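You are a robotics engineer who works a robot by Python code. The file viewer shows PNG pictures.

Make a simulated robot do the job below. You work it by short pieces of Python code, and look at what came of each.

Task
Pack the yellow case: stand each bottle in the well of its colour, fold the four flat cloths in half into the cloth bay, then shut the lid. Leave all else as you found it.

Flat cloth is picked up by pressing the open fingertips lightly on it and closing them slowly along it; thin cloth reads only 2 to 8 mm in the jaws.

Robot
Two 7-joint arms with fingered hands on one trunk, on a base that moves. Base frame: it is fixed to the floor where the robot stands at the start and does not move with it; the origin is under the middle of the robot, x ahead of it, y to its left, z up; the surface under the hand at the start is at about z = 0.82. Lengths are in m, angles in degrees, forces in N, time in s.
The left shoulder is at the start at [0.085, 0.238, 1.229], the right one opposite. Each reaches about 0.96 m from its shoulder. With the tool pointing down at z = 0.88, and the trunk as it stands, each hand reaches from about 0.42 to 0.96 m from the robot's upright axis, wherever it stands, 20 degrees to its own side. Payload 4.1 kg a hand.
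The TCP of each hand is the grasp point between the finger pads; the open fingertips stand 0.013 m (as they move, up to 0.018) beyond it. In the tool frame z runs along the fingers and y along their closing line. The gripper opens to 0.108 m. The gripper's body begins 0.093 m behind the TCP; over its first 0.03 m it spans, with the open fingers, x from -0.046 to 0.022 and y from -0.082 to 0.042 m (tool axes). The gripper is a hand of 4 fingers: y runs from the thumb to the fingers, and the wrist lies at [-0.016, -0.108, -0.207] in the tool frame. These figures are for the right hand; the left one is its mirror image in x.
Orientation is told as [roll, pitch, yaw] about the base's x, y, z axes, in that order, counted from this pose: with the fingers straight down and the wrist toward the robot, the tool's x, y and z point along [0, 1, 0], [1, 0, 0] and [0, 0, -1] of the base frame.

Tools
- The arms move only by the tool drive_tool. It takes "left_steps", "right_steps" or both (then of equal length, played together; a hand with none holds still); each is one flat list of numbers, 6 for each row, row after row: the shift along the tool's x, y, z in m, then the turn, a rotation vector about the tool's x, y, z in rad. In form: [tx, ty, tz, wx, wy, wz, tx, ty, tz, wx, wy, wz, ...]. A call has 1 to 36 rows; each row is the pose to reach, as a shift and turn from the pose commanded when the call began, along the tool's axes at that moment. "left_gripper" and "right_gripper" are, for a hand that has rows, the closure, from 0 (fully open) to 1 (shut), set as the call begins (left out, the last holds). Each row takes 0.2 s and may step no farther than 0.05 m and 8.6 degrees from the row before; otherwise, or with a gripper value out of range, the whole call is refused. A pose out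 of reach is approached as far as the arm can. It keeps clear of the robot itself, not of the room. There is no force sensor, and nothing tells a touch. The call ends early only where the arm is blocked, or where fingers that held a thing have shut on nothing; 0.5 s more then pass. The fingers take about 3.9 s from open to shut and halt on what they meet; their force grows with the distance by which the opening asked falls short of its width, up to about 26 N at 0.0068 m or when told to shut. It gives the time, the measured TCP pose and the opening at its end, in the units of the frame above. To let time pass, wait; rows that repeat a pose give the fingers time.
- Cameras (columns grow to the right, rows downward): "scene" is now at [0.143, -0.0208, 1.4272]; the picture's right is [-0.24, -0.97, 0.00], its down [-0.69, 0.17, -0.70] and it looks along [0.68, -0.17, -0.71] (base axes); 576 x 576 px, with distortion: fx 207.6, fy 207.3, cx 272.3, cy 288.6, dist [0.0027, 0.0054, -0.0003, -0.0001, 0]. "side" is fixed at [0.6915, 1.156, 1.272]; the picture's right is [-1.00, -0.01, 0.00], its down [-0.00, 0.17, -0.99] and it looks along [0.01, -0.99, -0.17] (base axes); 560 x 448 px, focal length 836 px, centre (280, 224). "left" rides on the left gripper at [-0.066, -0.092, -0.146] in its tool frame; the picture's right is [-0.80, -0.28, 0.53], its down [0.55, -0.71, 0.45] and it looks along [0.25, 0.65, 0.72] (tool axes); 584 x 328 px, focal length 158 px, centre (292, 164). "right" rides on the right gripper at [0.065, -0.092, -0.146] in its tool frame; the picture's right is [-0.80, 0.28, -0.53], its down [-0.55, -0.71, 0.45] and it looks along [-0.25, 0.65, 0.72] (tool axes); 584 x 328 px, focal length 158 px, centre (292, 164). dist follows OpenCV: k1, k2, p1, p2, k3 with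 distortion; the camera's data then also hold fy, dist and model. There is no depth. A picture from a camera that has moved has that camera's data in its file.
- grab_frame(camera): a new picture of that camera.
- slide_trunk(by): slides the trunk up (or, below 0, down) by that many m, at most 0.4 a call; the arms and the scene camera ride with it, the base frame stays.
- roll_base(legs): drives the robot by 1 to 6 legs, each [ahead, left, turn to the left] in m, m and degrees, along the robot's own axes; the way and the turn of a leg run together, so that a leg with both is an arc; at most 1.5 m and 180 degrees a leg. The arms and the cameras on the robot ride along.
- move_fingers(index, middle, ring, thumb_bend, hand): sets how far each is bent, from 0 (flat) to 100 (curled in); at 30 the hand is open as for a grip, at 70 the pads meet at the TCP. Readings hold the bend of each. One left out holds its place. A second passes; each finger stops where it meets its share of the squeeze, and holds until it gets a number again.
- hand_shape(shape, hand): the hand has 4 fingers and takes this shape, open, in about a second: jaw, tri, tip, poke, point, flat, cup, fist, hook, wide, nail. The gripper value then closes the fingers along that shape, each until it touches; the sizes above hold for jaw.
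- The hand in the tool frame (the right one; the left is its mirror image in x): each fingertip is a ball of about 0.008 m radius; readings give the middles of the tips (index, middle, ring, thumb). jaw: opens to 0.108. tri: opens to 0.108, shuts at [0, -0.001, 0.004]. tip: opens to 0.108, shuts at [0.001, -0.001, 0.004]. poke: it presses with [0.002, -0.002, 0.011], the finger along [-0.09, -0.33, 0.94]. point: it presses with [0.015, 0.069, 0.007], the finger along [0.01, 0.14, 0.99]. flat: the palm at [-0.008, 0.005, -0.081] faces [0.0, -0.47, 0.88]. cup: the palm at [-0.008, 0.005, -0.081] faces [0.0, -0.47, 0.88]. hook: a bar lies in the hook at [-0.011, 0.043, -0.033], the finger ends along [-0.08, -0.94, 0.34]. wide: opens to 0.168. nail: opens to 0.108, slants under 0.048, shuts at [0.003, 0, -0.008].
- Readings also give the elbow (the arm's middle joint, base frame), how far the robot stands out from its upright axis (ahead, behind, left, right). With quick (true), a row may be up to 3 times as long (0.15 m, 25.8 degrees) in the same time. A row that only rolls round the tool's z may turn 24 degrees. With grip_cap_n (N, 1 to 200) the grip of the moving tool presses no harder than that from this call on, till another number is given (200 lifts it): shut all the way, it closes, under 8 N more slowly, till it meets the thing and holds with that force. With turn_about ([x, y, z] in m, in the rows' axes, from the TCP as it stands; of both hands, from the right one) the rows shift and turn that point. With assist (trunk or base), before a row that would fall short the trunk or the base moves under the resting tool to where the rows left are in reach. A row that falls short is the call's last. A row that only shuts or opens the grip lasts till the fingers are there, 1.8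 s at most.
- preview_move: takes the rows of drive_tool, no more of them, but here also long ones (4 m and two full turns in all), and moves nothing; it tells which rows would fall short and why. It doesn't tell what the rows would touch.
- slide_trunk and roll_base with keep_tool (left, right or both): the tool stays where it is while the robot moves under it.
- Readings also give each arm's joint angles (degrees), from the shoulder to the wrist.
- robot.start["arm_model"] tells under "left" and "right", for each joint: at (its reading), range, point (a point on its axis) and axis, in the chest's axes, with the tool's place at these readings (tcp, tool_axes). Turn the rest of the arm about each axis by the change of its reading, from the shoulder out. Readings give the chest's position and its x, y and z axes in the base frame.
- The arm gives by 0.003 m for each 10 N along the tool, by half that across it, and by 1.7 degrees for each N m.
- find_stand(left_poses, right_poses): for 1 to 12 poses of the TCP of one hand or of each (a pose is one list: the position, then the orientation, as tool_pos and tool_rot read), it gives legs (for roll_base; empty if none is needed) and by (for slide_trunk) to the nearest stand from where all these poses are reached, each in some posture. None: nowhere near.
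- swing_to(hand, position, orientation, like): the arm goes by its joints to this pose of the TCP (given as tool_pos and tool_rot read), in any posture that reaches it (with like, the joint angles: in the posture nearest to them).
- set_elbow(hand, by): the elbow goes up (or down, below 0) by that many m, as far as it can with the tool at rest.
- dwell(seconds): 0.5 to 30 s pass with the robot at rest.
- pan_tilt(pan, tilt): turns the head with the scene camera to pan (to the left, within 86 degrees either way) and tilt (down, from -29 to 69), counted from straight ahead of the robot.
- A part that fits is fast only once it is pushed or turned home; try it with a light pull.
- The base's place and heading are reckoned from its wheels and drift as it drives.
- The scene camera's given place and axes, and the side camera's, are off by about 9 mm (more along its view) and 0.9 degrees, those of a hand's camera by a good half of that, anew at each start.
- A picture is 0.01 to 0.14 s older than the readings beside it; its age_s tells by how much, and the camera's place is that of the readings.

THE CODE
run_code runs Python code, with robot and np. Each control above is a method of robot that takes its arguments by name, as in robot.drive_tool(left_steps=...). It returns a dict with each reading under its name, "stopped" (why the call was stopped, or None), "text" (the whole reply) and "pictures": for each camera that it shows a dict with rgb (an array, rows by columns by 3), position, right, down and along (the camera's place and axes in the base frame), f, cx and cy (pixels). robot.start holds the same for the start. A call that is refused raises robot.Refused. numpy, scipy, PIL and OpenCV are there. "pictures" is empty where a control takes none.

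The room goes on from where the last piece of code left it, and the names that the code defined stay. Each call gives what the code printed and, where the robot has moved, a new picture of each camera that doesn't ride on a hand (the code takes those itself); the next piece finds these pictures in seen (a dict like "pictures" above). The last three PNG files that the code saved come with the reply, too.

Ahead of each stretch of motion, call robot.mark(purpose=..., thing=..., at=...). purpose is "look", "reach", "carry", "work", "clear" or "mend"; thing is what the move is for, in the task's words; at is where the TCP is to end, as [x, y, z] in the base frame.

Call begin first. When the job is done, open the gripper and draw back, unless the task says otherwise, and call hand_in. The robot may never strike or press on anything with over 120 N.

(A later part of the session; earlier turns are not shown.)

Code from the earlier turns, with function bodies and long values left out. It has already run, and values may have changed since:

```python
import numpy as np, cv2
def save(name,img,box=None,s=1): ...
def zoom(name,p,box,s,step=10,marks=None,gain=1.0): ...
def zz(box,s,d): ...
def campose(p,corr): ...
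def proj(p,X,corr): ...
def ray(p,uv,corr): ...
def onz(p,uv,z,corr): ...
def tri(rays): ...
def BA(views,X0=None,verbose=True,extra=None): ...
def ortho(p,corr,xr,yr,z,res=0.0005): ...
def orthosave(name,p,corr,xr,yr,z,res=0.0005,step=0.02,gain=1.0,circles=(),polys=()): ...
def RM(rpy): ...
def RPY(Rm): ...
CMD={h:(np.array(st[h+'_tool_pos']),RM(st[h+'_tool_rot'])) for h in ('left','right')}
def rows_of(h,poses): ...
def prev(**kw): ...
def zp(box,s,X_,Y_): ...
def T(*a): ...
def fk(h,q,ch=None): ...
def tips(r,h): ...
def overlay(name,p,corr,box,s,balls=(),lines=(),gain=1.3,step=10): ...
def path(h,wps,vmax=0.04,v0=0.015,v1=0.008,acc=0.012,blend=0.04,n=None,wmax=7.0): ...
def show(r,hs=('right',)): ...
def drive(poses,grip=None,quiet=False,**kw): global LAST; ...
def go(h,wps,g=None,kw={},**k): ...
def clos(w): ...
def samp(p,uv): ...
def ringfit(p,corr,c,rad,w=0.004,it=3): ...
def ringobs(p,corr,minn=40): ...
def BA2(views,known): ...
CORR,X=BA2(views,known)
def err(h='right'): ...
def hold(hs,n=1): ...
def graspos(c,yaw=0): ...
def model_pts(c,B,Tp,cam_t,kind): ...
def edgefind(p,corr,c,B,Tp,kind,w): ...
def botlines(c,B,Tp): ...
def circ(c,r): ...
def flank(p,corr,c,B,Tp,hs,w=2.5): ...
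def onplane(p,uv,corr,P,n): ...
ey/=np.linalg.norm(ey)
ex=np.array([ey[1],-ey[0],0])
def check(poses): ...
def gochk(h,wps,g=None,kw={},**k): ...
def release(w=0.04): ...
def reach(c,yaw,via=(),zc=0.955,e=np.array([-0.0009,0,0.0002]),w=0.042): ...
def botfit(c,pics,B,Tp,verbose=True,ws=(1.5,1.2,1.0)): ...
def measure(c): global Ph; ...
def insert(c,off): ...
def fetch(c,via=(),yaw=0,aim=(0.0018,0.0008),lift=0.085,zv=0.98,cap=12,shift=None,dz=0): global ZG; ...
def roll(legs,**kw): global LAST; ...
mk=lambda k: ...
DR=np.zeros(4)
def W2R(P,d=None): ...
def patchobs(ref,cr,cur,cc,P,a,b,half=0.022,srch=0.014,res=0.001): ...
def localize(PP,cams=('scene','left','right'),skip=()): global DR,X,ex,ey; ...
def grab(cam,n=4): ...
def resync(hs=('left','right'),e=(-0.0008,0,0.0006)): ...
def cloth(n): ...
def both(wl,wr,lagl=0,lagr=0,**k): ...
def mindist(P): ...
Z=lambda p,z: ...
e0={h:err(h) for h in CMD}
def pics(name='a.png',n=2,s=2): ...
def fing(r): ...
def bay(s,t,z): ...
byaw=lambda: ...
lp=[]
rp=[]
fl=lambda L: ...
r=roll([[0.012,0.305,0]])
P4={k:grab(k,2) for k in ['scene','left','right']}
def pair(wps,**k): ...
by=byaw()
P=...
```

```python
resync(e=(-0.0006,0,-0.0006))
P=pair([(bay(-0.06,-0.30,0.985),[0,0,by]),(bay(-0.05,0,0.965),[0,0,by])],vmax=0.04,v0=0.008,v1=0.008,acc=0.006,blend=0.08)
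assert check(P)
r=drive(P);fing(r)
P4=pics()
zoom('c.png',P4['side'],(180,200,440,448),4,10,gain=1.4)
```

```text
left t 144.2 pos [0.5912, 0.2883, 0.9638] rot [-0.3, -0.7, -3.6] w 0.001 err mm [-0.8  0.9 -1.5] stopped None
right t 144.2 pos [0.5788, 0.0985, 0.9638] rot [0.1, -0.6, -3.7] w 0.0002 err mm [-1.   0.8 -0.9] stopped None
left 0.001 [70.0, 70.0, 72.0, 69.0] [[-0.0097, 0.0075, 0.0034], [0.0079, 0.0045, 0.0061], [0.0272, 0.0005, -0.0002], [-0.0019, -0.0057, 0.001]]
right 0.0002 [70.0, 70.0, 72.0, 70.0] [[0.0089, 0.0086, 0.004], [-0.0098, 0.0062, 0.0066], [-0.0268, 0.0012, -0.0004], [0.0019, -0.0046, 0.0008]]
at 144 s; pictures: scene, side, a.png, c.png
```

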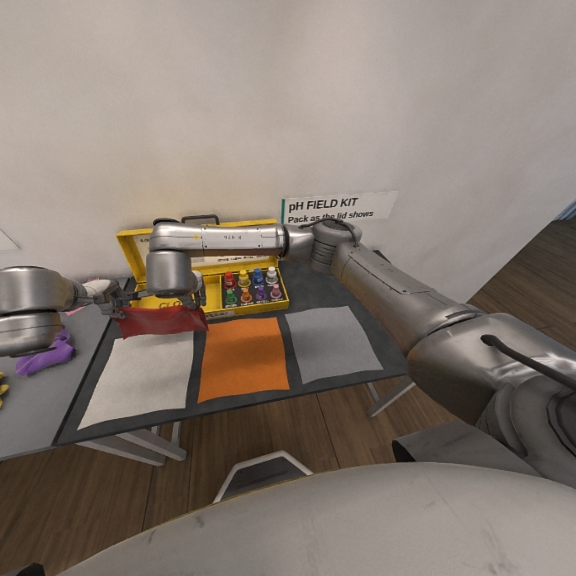

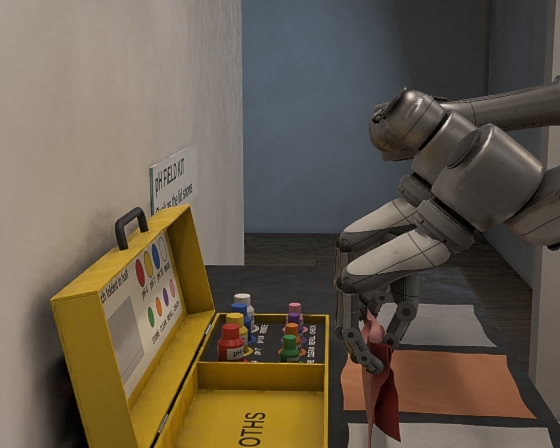

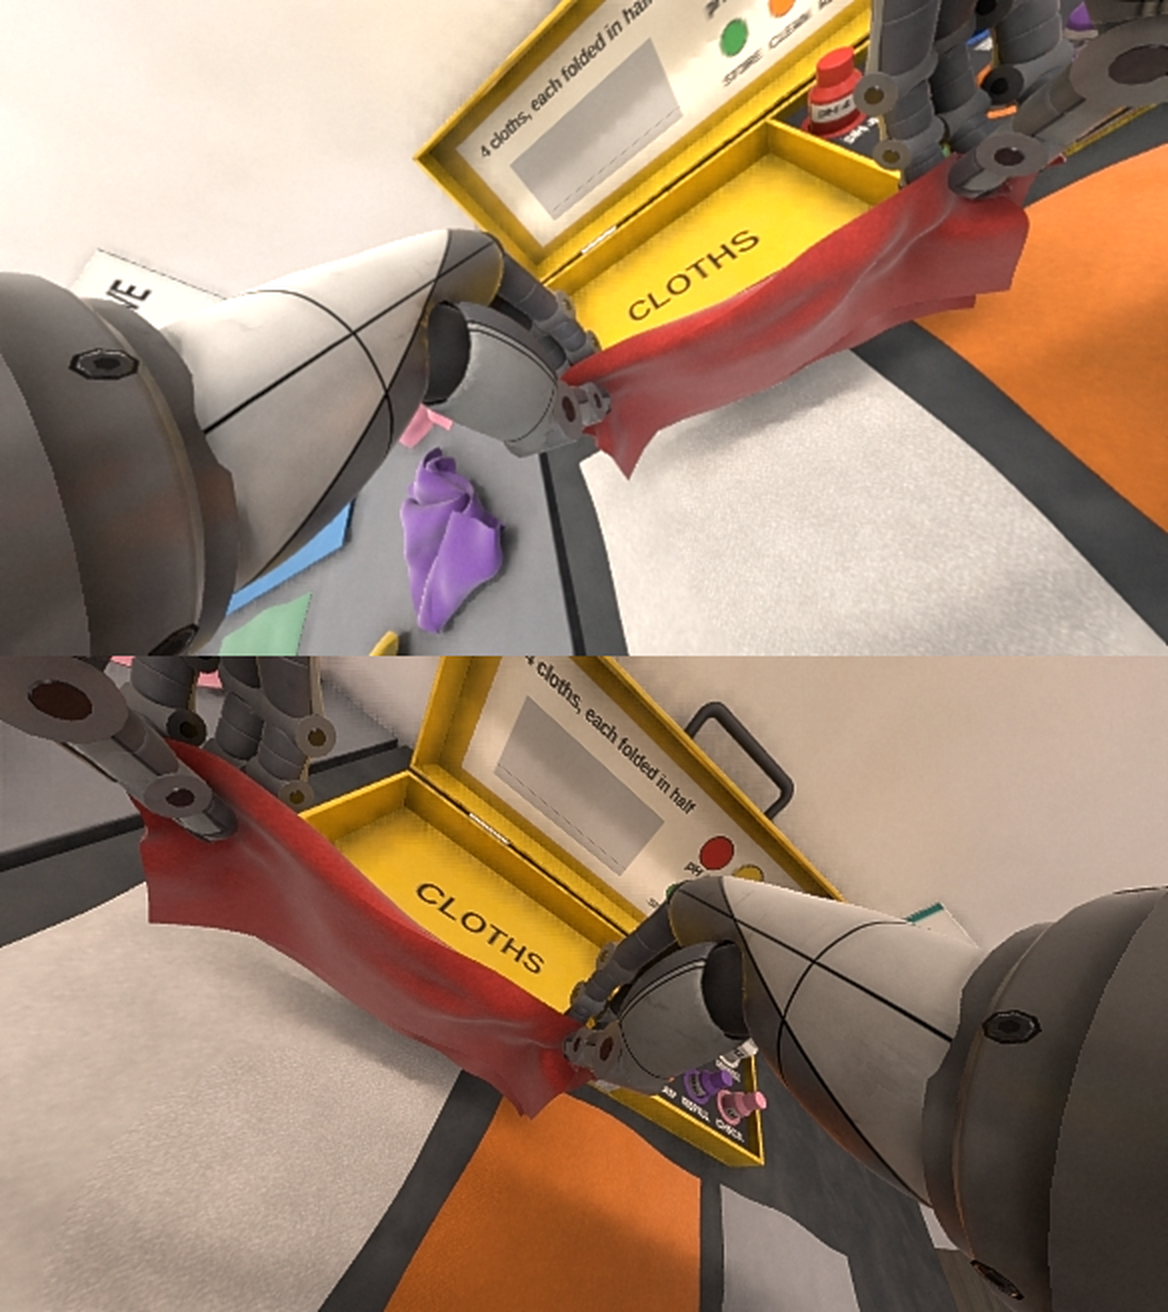

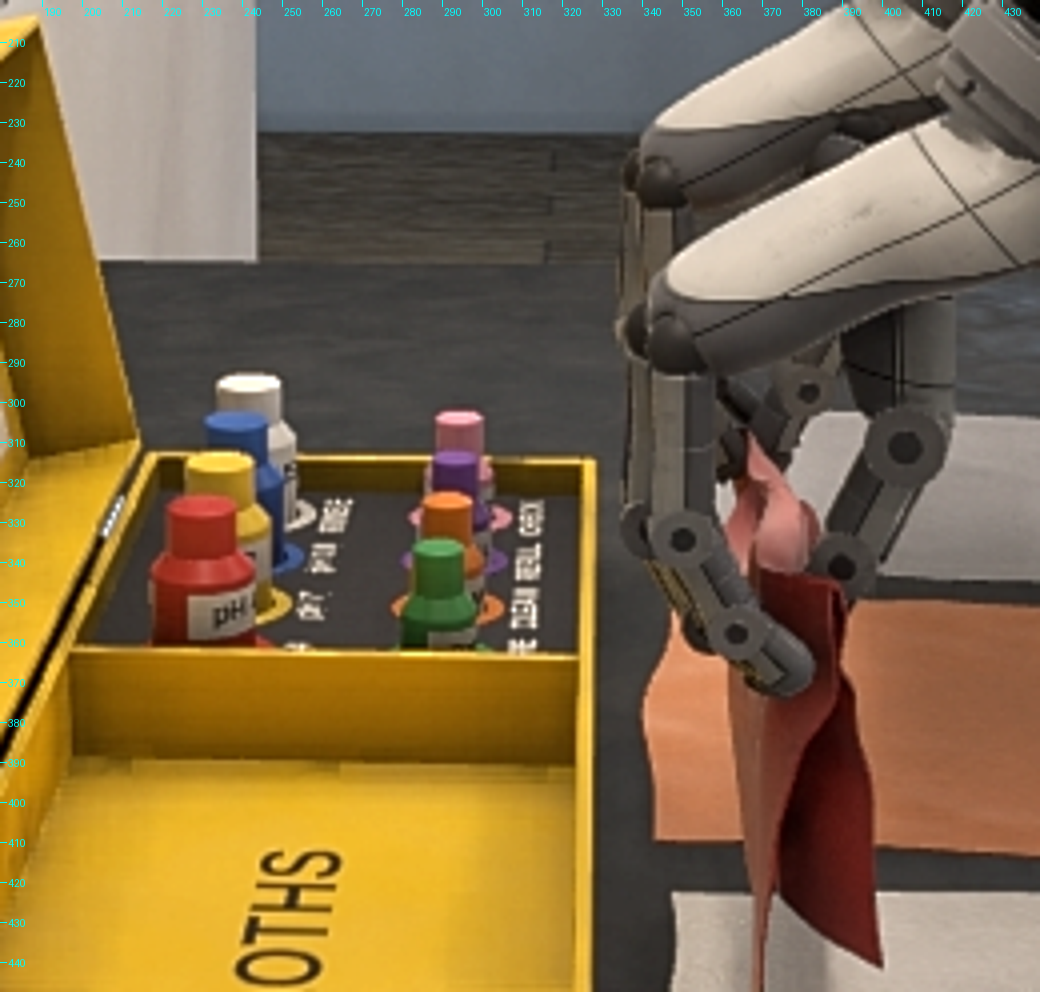

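```python
def laypath(zend,send=0.135,t=0.0,start=()):
    by=byaw();o=[0,0,by]
    return pair(list(start)+[(bay(0.015,t,0.948),o,0.018),(bay(0.06,t,0.912),o,0.015),(bay(send-0.033,t,max(0.872,zend+0.018)),o,0.012),(bay(send-0.012,t,zend+0.004),o,0.008),(bay(send,t,zend),o,0.006)],v0=0.008,v1=0.004,acc=0.005,blend=0.03)
P=laypath(0.8445);print(len(P['left']));assert check(P)
r=drive(P);fing(r)
P4=pics()
zoom('c.png',P4['side'],(140,280,360,448),5,10,gain=1.4)
```

```text
20
left t 148.7 pos [0.7762, 0.2748, 0.844] rot [-0.3, -0.7, -3.7] w 0.001 err mm [-0.4 -0.7 -0.8] stopped None
right t 148.7 pos [0.7642, 0.0861, 0.8441] rot [0.0, -0.5, -3.7] w 0.0 err mm [-0.2  0.3 -0.1] stopped None
left 0.001 [70.0, 70.0, 72.0, 69.0] [[-0.0097, 0.0075, 0.0034], [0.0079, 0.0045, 0.0061], [0.0272, 0.0005, -0.0002], [-0.0019, -0.0057, 0.001]]
right 0.0 [70.0, 70.0, 72.0, 70.0] [[0.0089, 0.0086, 0.004], [-0.0098, 0.0062, 0.0066], [-0.0268, 0.0012, -0.0004], [0.0019, -0.0046, 0.0008]]
at 149 s; pictures: scene, side, a.png, c.png
```

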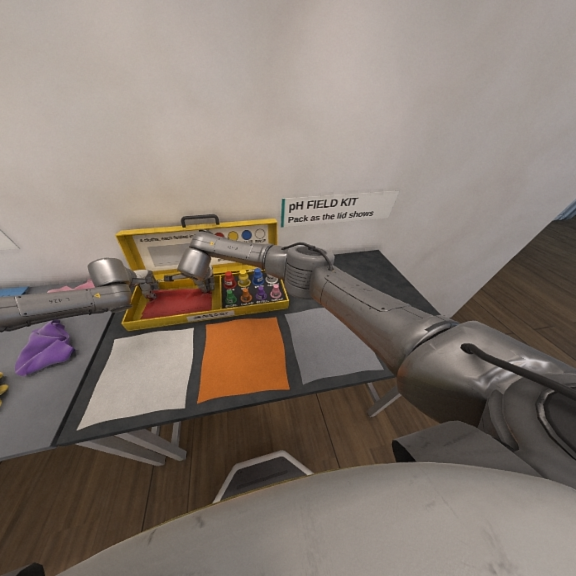

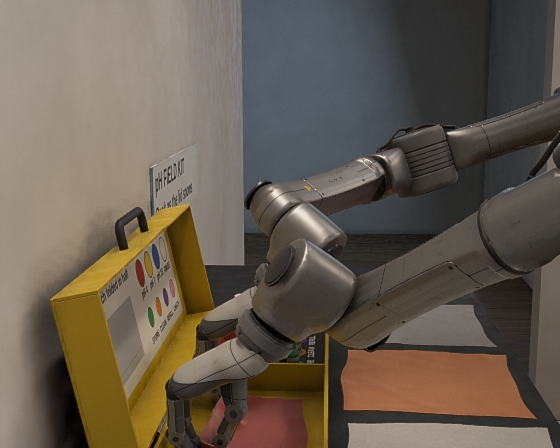

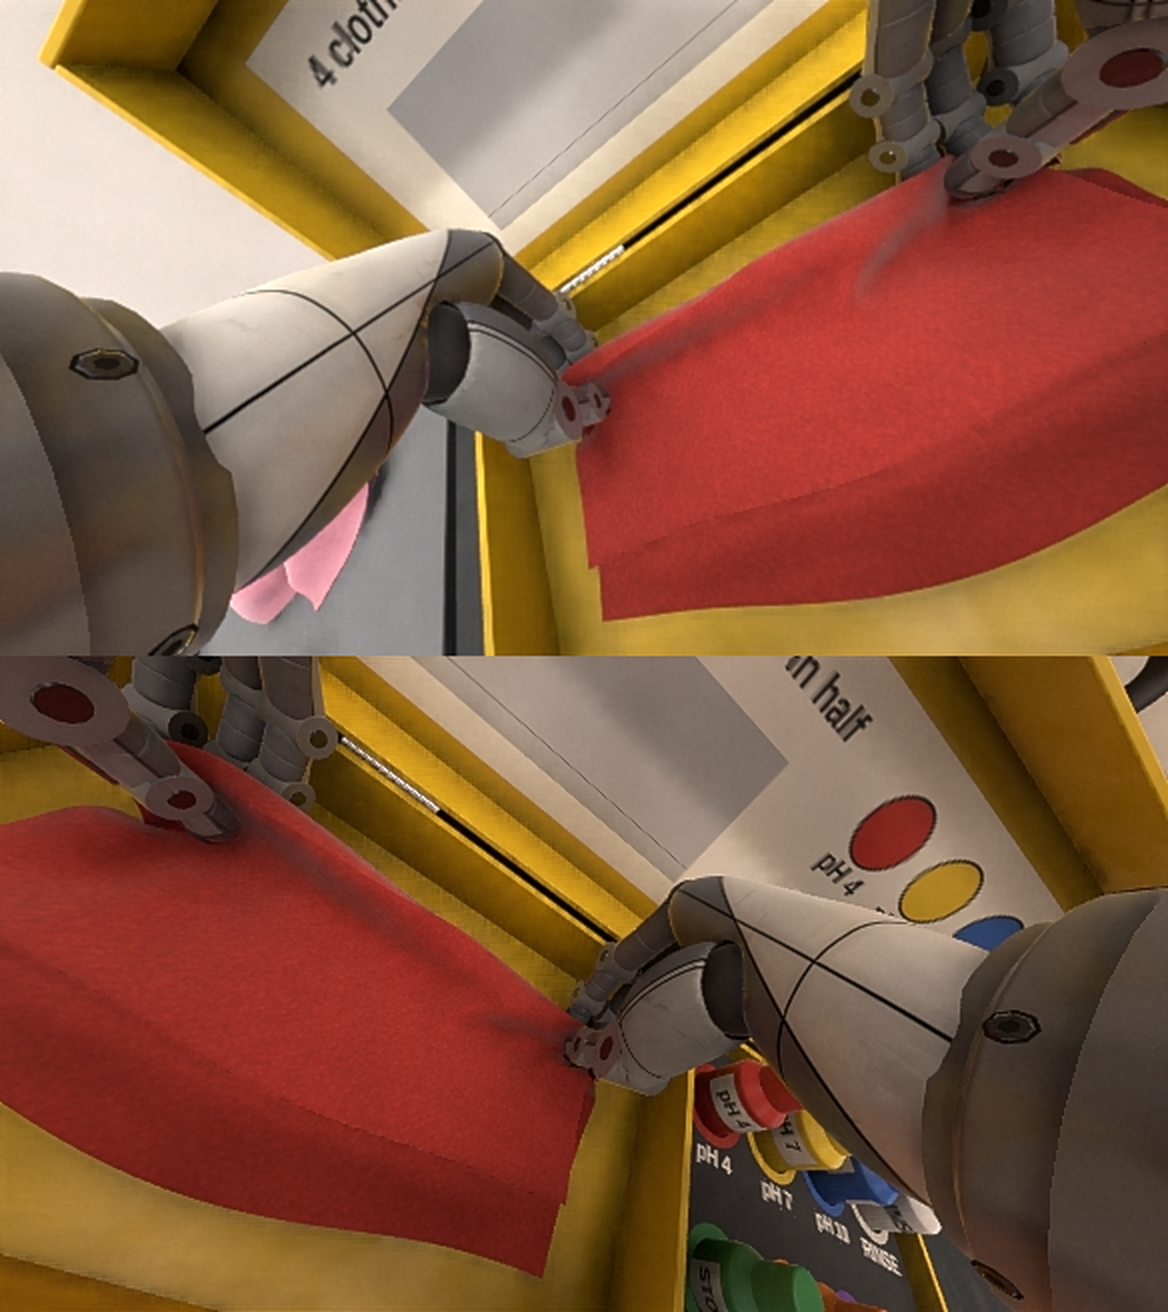

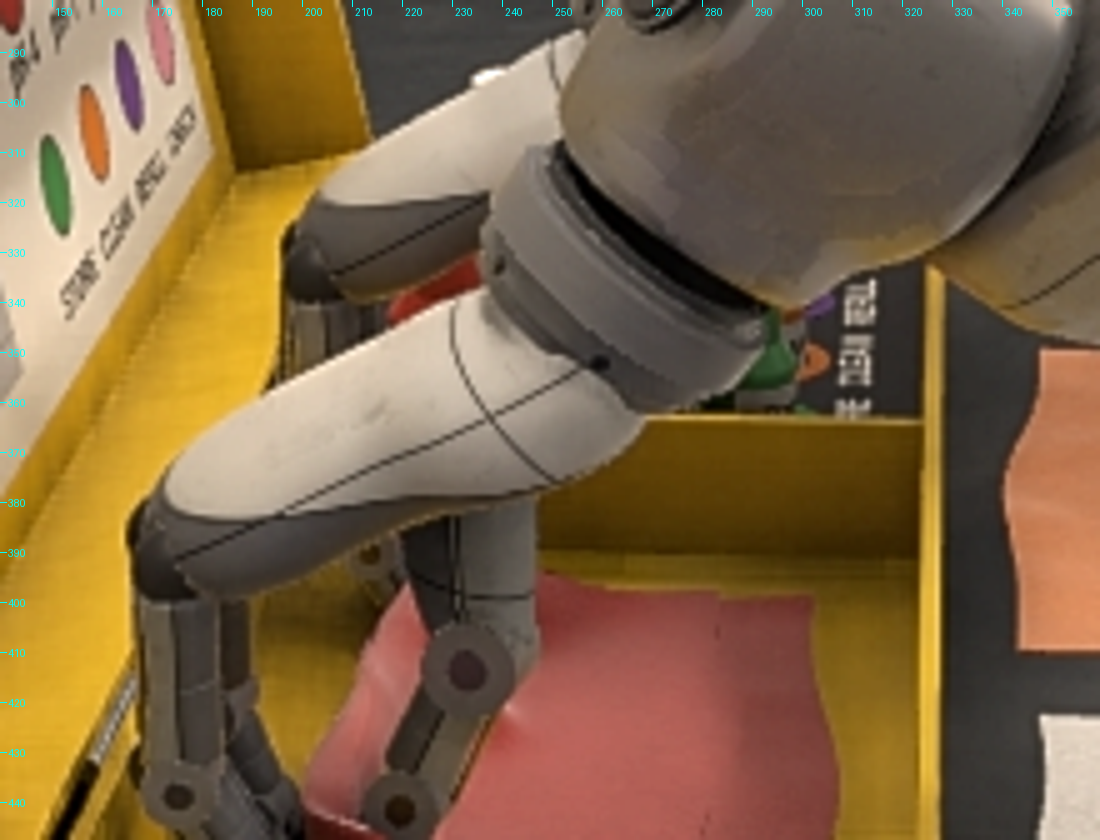

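```python
robot.mark(purpose='work',thing='red cloth',at=list(map(float,bay(0.128,-0.095,0.84))))
o=[0,0,byaw()]
r=drive(pair([(bay(0.135,0,0.8405),o)],n=1))
P=pair([(bay(0.128,0,0.8405),o)],n=6,v0=0.002,v1=0.002,vmax=0.002)
r=drive(P,{'left':clos(0.032),'right':clos(0.032)});fing(r)
P4=pics()
zoom('c.png',P4['side'],(140,340,360,448),5,10,gain=1.4)
```

```text
left t 149.5 pos [0.7756, 0.2754, 0.8394] rot [-0.3, -0.7, -3.7] w 0.001 err mm [-1.  -0.1 -1.4] stopped None
right t 149.5 pos [0.7646, 0.0864, 0.842] rot [0.1, -0.6, -3.6] w 0.0001 err mm [0.2 0.6 1.8] stopped None
left t 151.2 pos [0.7696, 0.2759, 0.8398] rot [-0.3, -0.8, -3.6] w 0.0331 err mm [-0.  -0.1 -1. ] stopped None
right t 151.2 pos [0.7568, 0.0868, 0.8408] rot [0.0, -0.4, -3.7] w 0.0344 err mm [-0.7  0.5  0.6] stopped None
left 0.0331 [58.0, 57.0, 58.0, 58.0] [[-0.0096, 0.0235, 0.0046], [0.0089, 0.025, 0.005], [0.0273, 0.0253, -0.0001], [0.0015, -0.0251, 0.0028]]
right 0.0344 [58.0, 57.0, 58.0, 57.0] [[0.0089, 0.0229, 0.0036], [-0.0099, 0.0252, 0.0057], [-0.0282, 0.0243, 0.0], [-0.0015, -0.0279, 0.0036]]
at 151 s; pictures: scene, side, a.png, c.png
```

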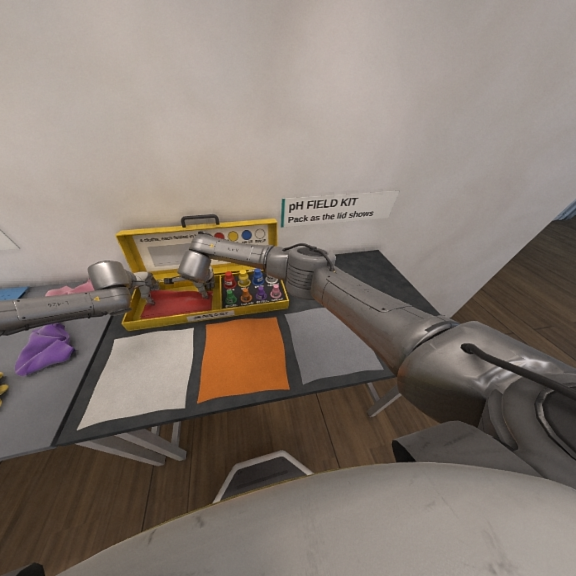

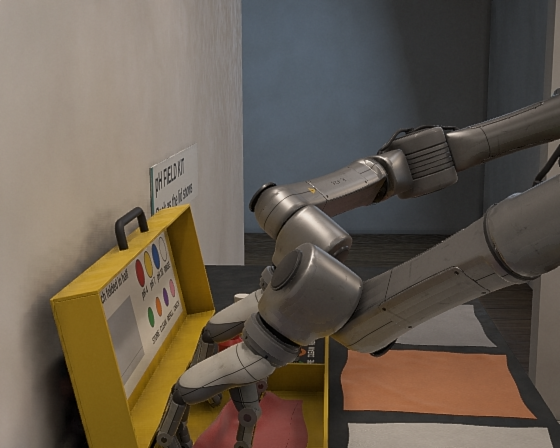

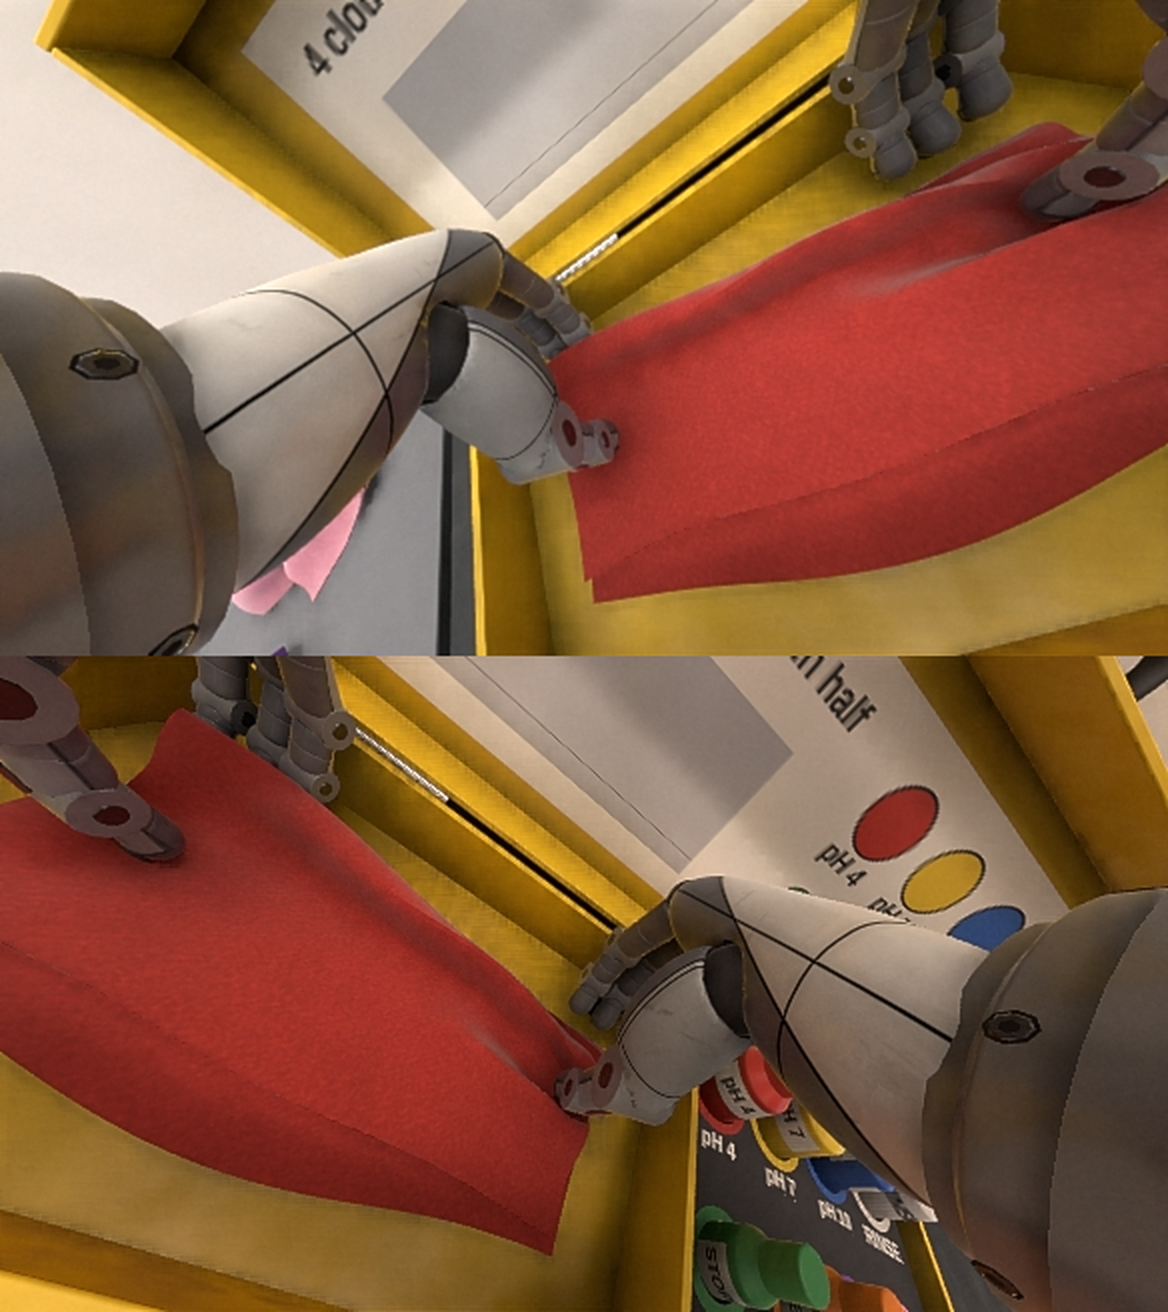

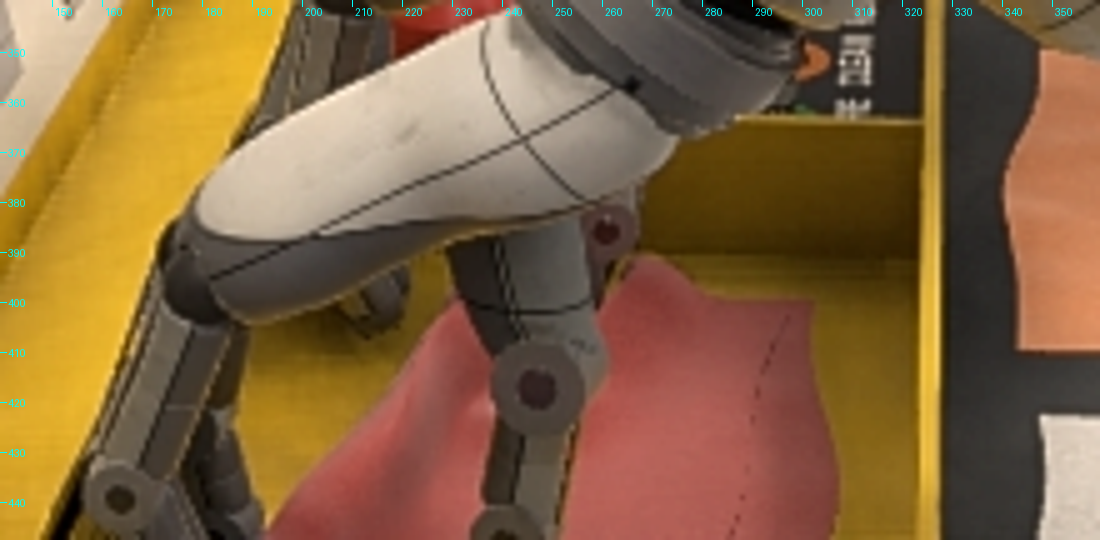

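```python
robot.mark(purpose='clear',thing='red cloth',at=list(map(float,bay(0.09,-0.095,0.94))))
P=pair([(bay(0.135,0,0.853),o,0.006),(bay(0.137,0,0.885),o,0.015),(bay(0.09,0,0.94),o,0.03)],v0=0.004,v1=0.012,acc=0.006,blend=0.015)
assert check(P)
r=drive(P)
P4=pics()
def bayview(name,PP,z=0.83):
    s_=np.arange(0.20,-0.01,-0.0005);t_=np.arange(0.17,-0.17,-0.0005);G=bay(0,0,z)+s_[:,None,None]*ex+t_[None,:,None]*ey;out=[]
    for k in ('left','right','scene','side'):
        uv=proj(PP[k],G.reshape(-1,3),CORR[k]).reshape(len(s_),len(t_),2).astype(np.float32)
        im=np.clip(cv2.remap(PP[k]['rgb'],uv[...,0],uv[...,1],cv2.INTER_CUBIC)*1.3,0,255).astype(np.uint8)
        for q in np.arange(0,0.2,0.02): cv2.putText(im,'-%.2f'%q,(0,int((0.2-q)/0.0005)+4),0,0.4,(0,255,255))
        out.append(im)
    save(name,np.vstack([np.hstack(out[:2]),np.hstack(out[2:])]))
bayview('b.png',P4)
zoom('c.png',P4['side'],(140,340,360,448),5,10,gain=1.4)
```

```text
left t 153.6 pos [0.7311, 0.2783, 0.939] rot [-0.4, -0.8, -3.6] w 0.0328 err mm [-0.6 -0.1 -1.3] stopped None
right t 153.6 pos [0.7185, 0.089, 0.9394] rot [0.1, -0.7, -3.7] w 0.0336 err mm [-1.   0.3 -0.3] stopped None
at 154 s; pictures: scene, side, a.png, b.png, c.png
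```

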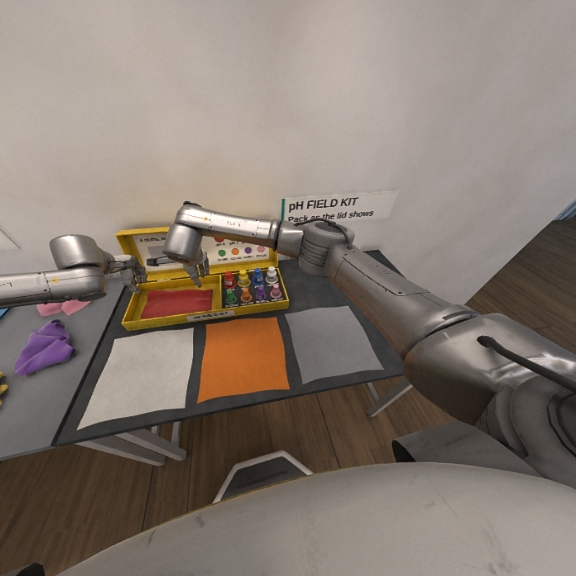

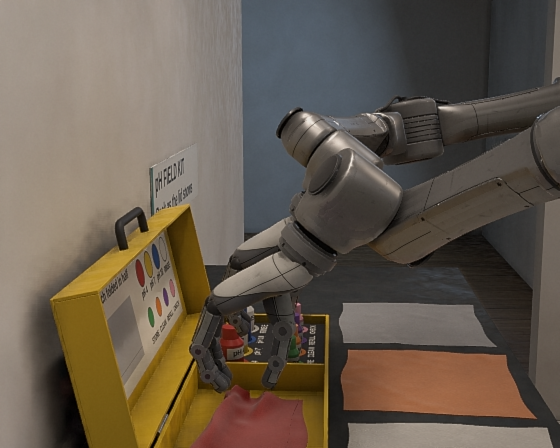

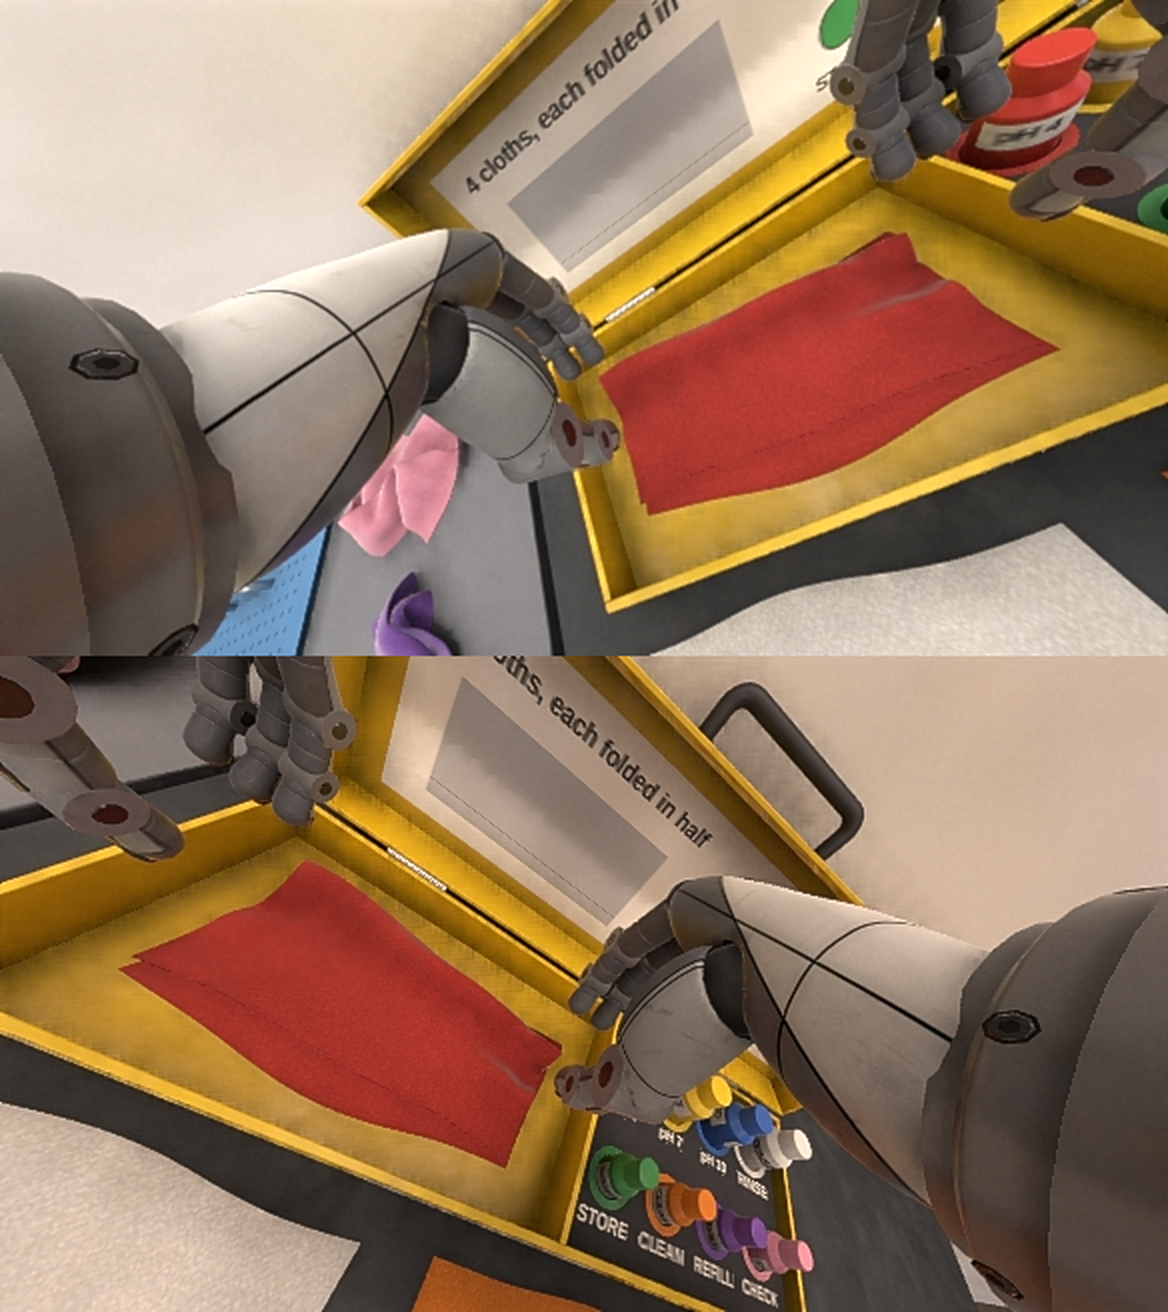

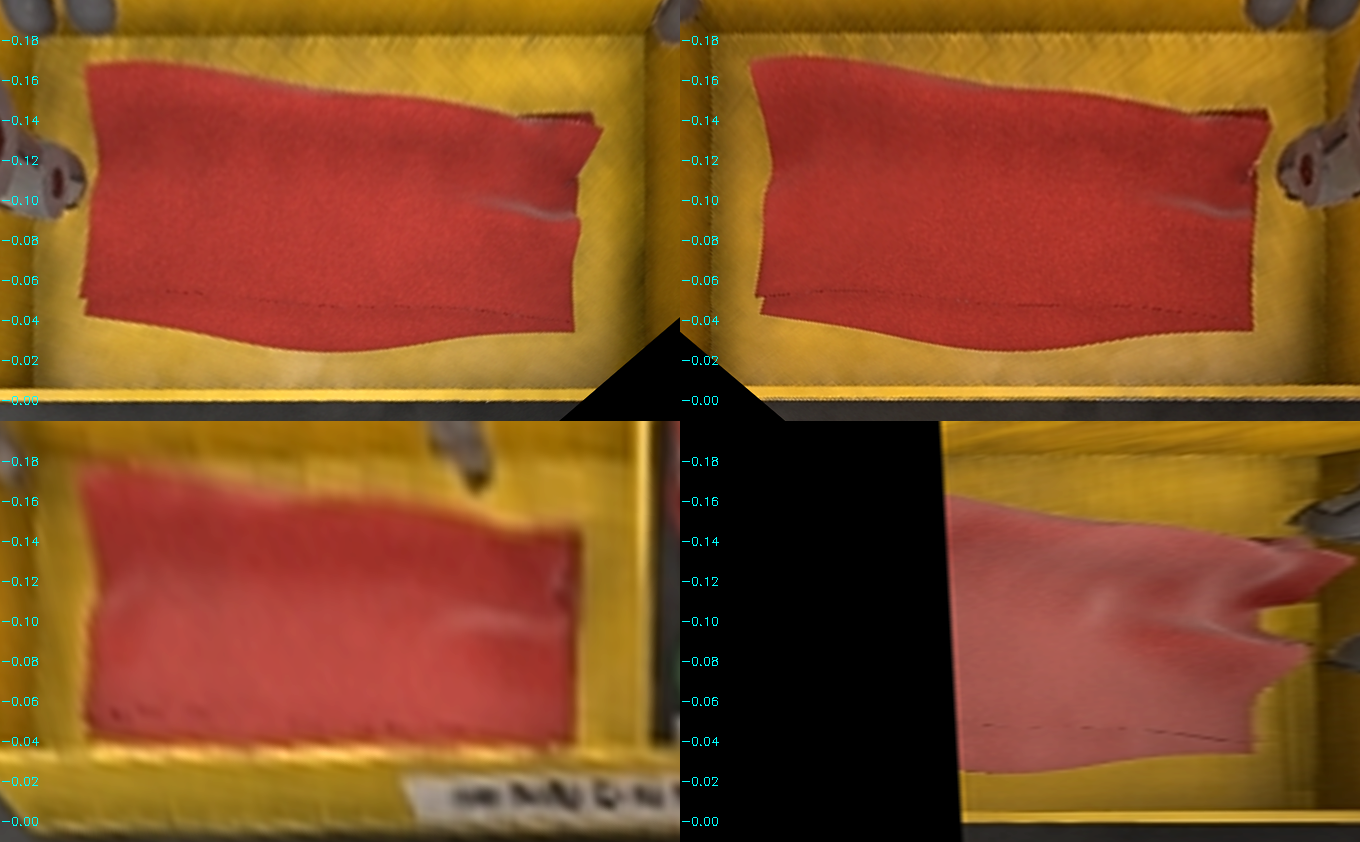

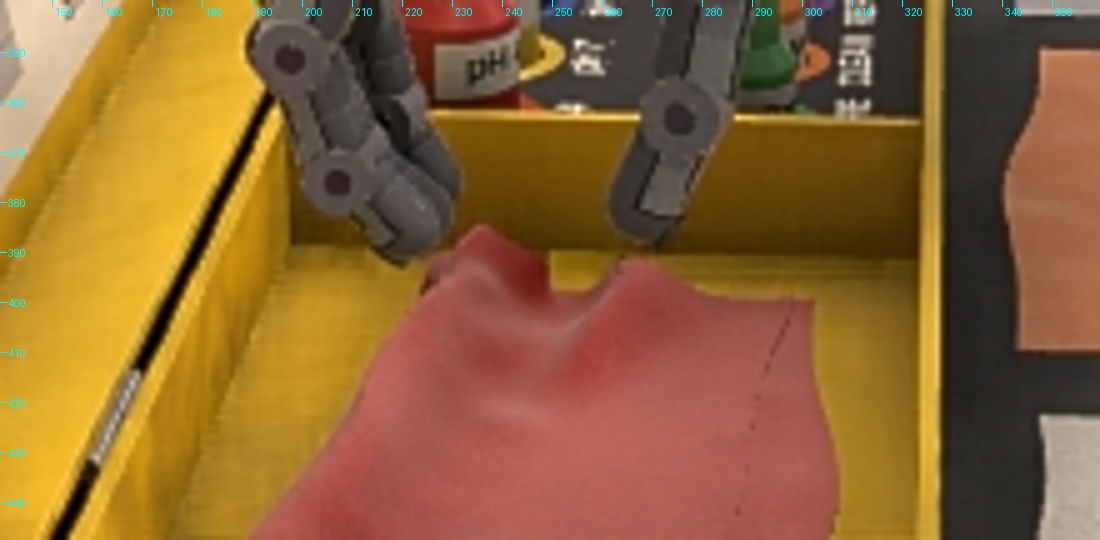

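```python
localize(P4,cams=('scene','left','right'),skip=('t_r',))
def to_cloth(n,name,via_l=(),via_r=(),bias=0.005,w=0.068,hs=0.094,zp=0.832):
    global e0
    c,u,v,yaw=cloth(n);c=c+u*bias;o=[0,-0.6,yaw]
    e0={h:err(h) for h in CMD};q={'left':c+v*hs-e0['left'],'right':c-v*(hs+0.002)-e0['right']}
    wp={h:[(Z(q[h],0.90),o),(Z(q[h],0.845),o,0.02),(Z(q[h],zp-e0[h][2]),o,0.004)] for h in q}
    P=both(list(via_l)+wp['left'],list(via_r)+wp['right'],vmax=0.04,v1=0.003,blend=0.04)
    assert check(P)
    robot.mark(purpose='reach',thing=name+' cloth',at=list(map(float,Z(q['right'],0.834))))
    r=drive(P,{'left':clos(w),'right':clos(w)});fing(r)
    print('give',[(err(h)-e0[h])*1000 for h in CMD],r['left_joint angles'],r['right_joint angles'])
    return r
r=to_cloth('w','white')
P5=pics()
```

```text
n {'scene': 15, 'left': 0, 'right': 0} drift mm/deg [-0.6487 -0.7795 -0.0639] -0.412 mad 0.05
left t 156.9 pos [0.4987, 0.361, 0.8328] rot [-0.1, -0.7, -3.6] w 0.0685 err mm [-0.9  0.3 -0.5] stopped None
right t 156.9 pos [0.4876, 0.1716, 0.8336] rot [0.1, -0.5, -3.7] w 0.0677 err mm [-0.7  1.   1.3] stopped None
left 0.0685 [45.0, 44.0, 45.0, 45.0] [[-0.0094, 0.0414, 0.0042], [0.0092, 0.042, 0.0041], [0.0291, 0.0416, 0.0002], [0.0042, -0.0415, 0.0031]]
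right 0.0677 [45.0, 46.0, 45.0, 44.0] [[0.0091, 0.0413, 0.0032], [-0.0106, 0.042, 0.0042], [-0.0279, 0.0422, -0.0001], [-0.0038, -0.0417, 0.003]]
give [array([-0.2561,  0.4221,  0.8   ]), array([0.3686, 0.66  , 1.6   ])] [47.1, 88.8, -96.5, 129.1, 1.3, -42.3, 100.1] [79.4, 3.6, -85.0, 89.7, -140.3, 91.2, -72.4]
at 157 s; pictures: scene, side, a.png
```

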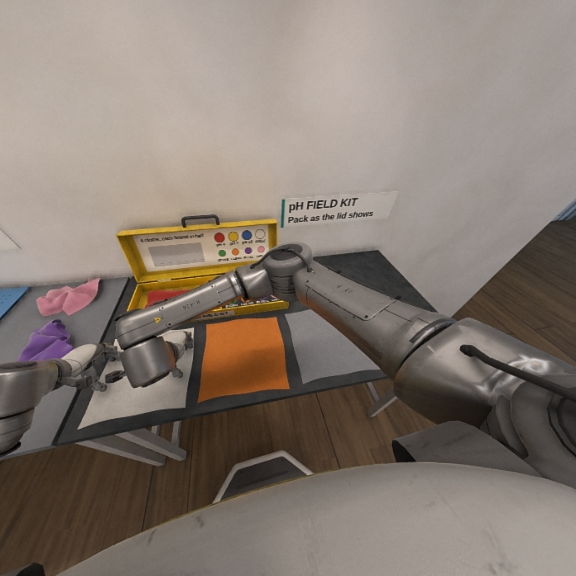

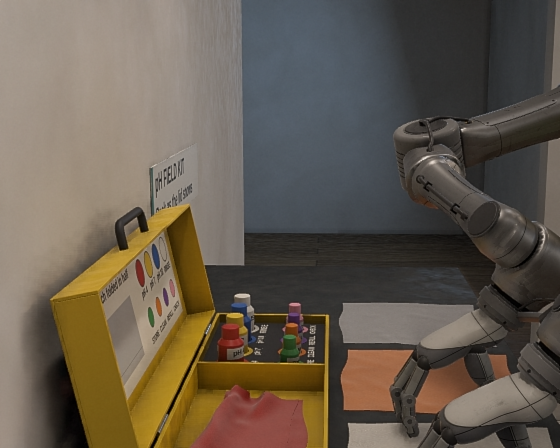

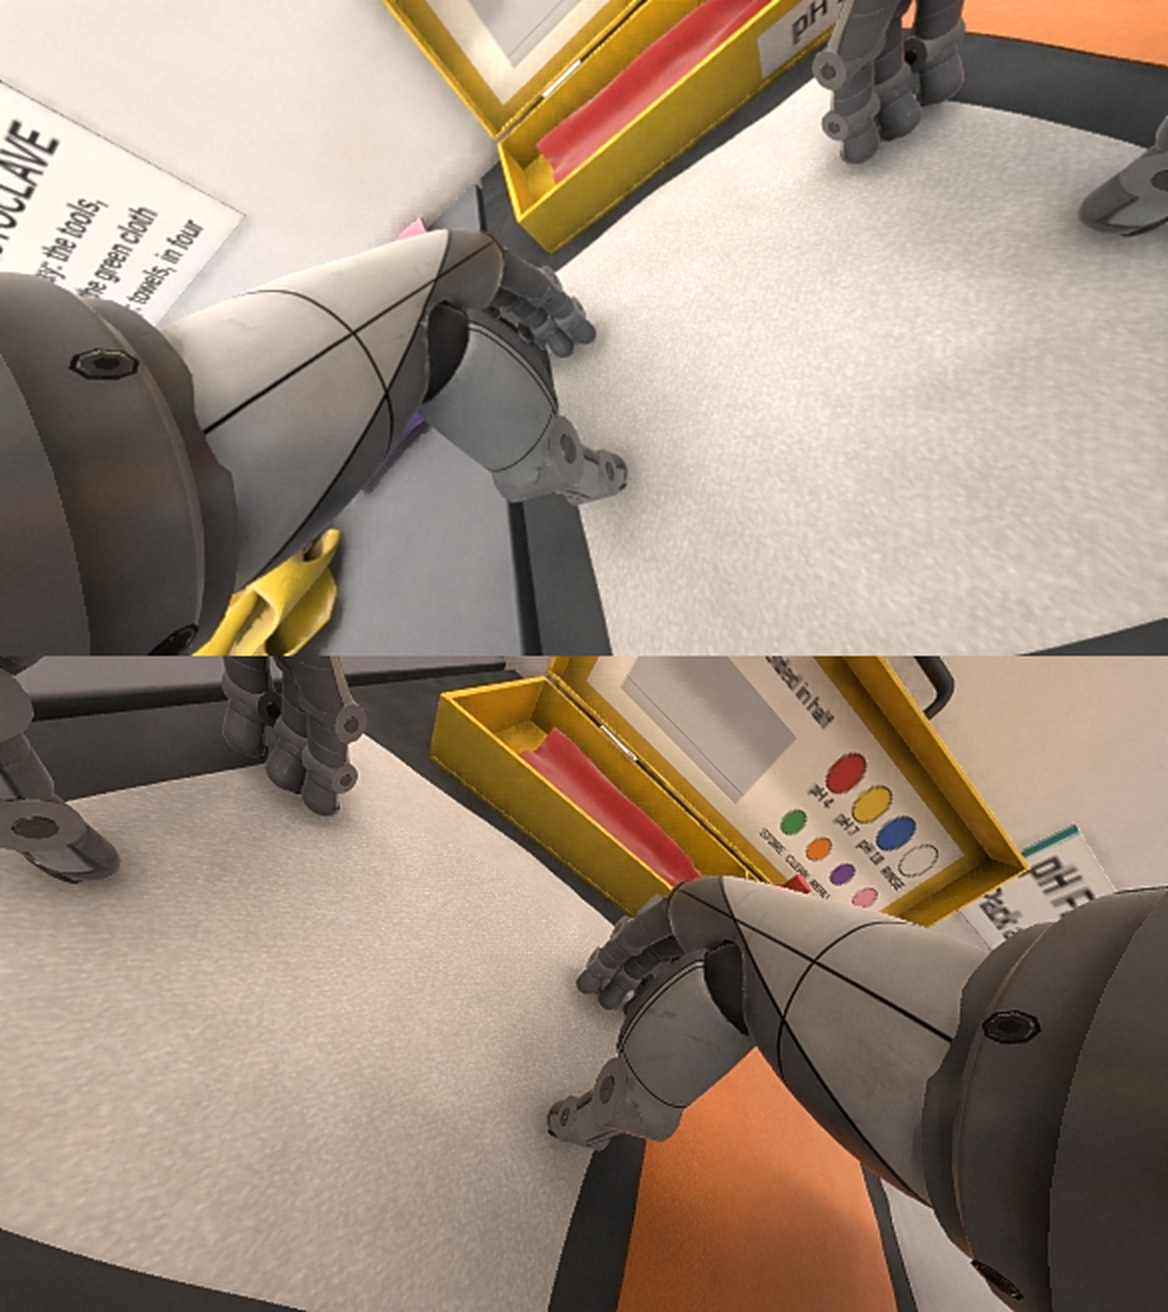

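```python
def pinch(name,extra={'left':0,'right':0},cap=18):
    robot.mark(purpose='work',thing=name+' cloth',at=list(map(float,Z(CMD['right'][0],0.975))))
    r=drive({h:[(CMD[h][0]-[0,0,extra[h]],CMD[h][1])]*14 for h in CMD},{'left':1,'right':1},grip_cap_n=cap);fing(r)
    print('give',[(err(h)-e0[h])*1000 for h in CMD])
    return r
r=pinch('white',{'left':0.0007,'right':0})
P5=pics()
```

```text
left t 163.2 pos [0.4994, 0.3611, 0.8335] rot [-0.2, -0.8, -3.6] w 0.0036 err mm [-0.2  0.4  0.9] stopped None
right t 163.2 pos [0.4873, 0.1707, 0.8339] rot [-0.1, -0.9, -3.6] w 0.0122 err mm [-1.   0.1  1.6] stopped None
left 0.0036 [66.0, 64.0, 68.0, 70.0] [[-0.0097, 0.0104, 0.0046], [0.0098, 0.0178, 0.0023], [0.0272, 0.0107, -0.0005], [-0.0033, 0.0037, -0.0012]]
right 0.0122 [68.0, 63.0, 67.0, 74.0] [[0.0088, 0.0118, 0.004], [-0.0086, 0.0191, 0.0016], [-0.0272, 0.0114, 0.0004], [0.0022, -0.0019, -0.0004]]
give [array([0.4439, 0.5221, 2.2   ]), array([ 0.0686, -0.24  ,  1.9   ])]
at 163 s; pictures: scene, side, a.png
```

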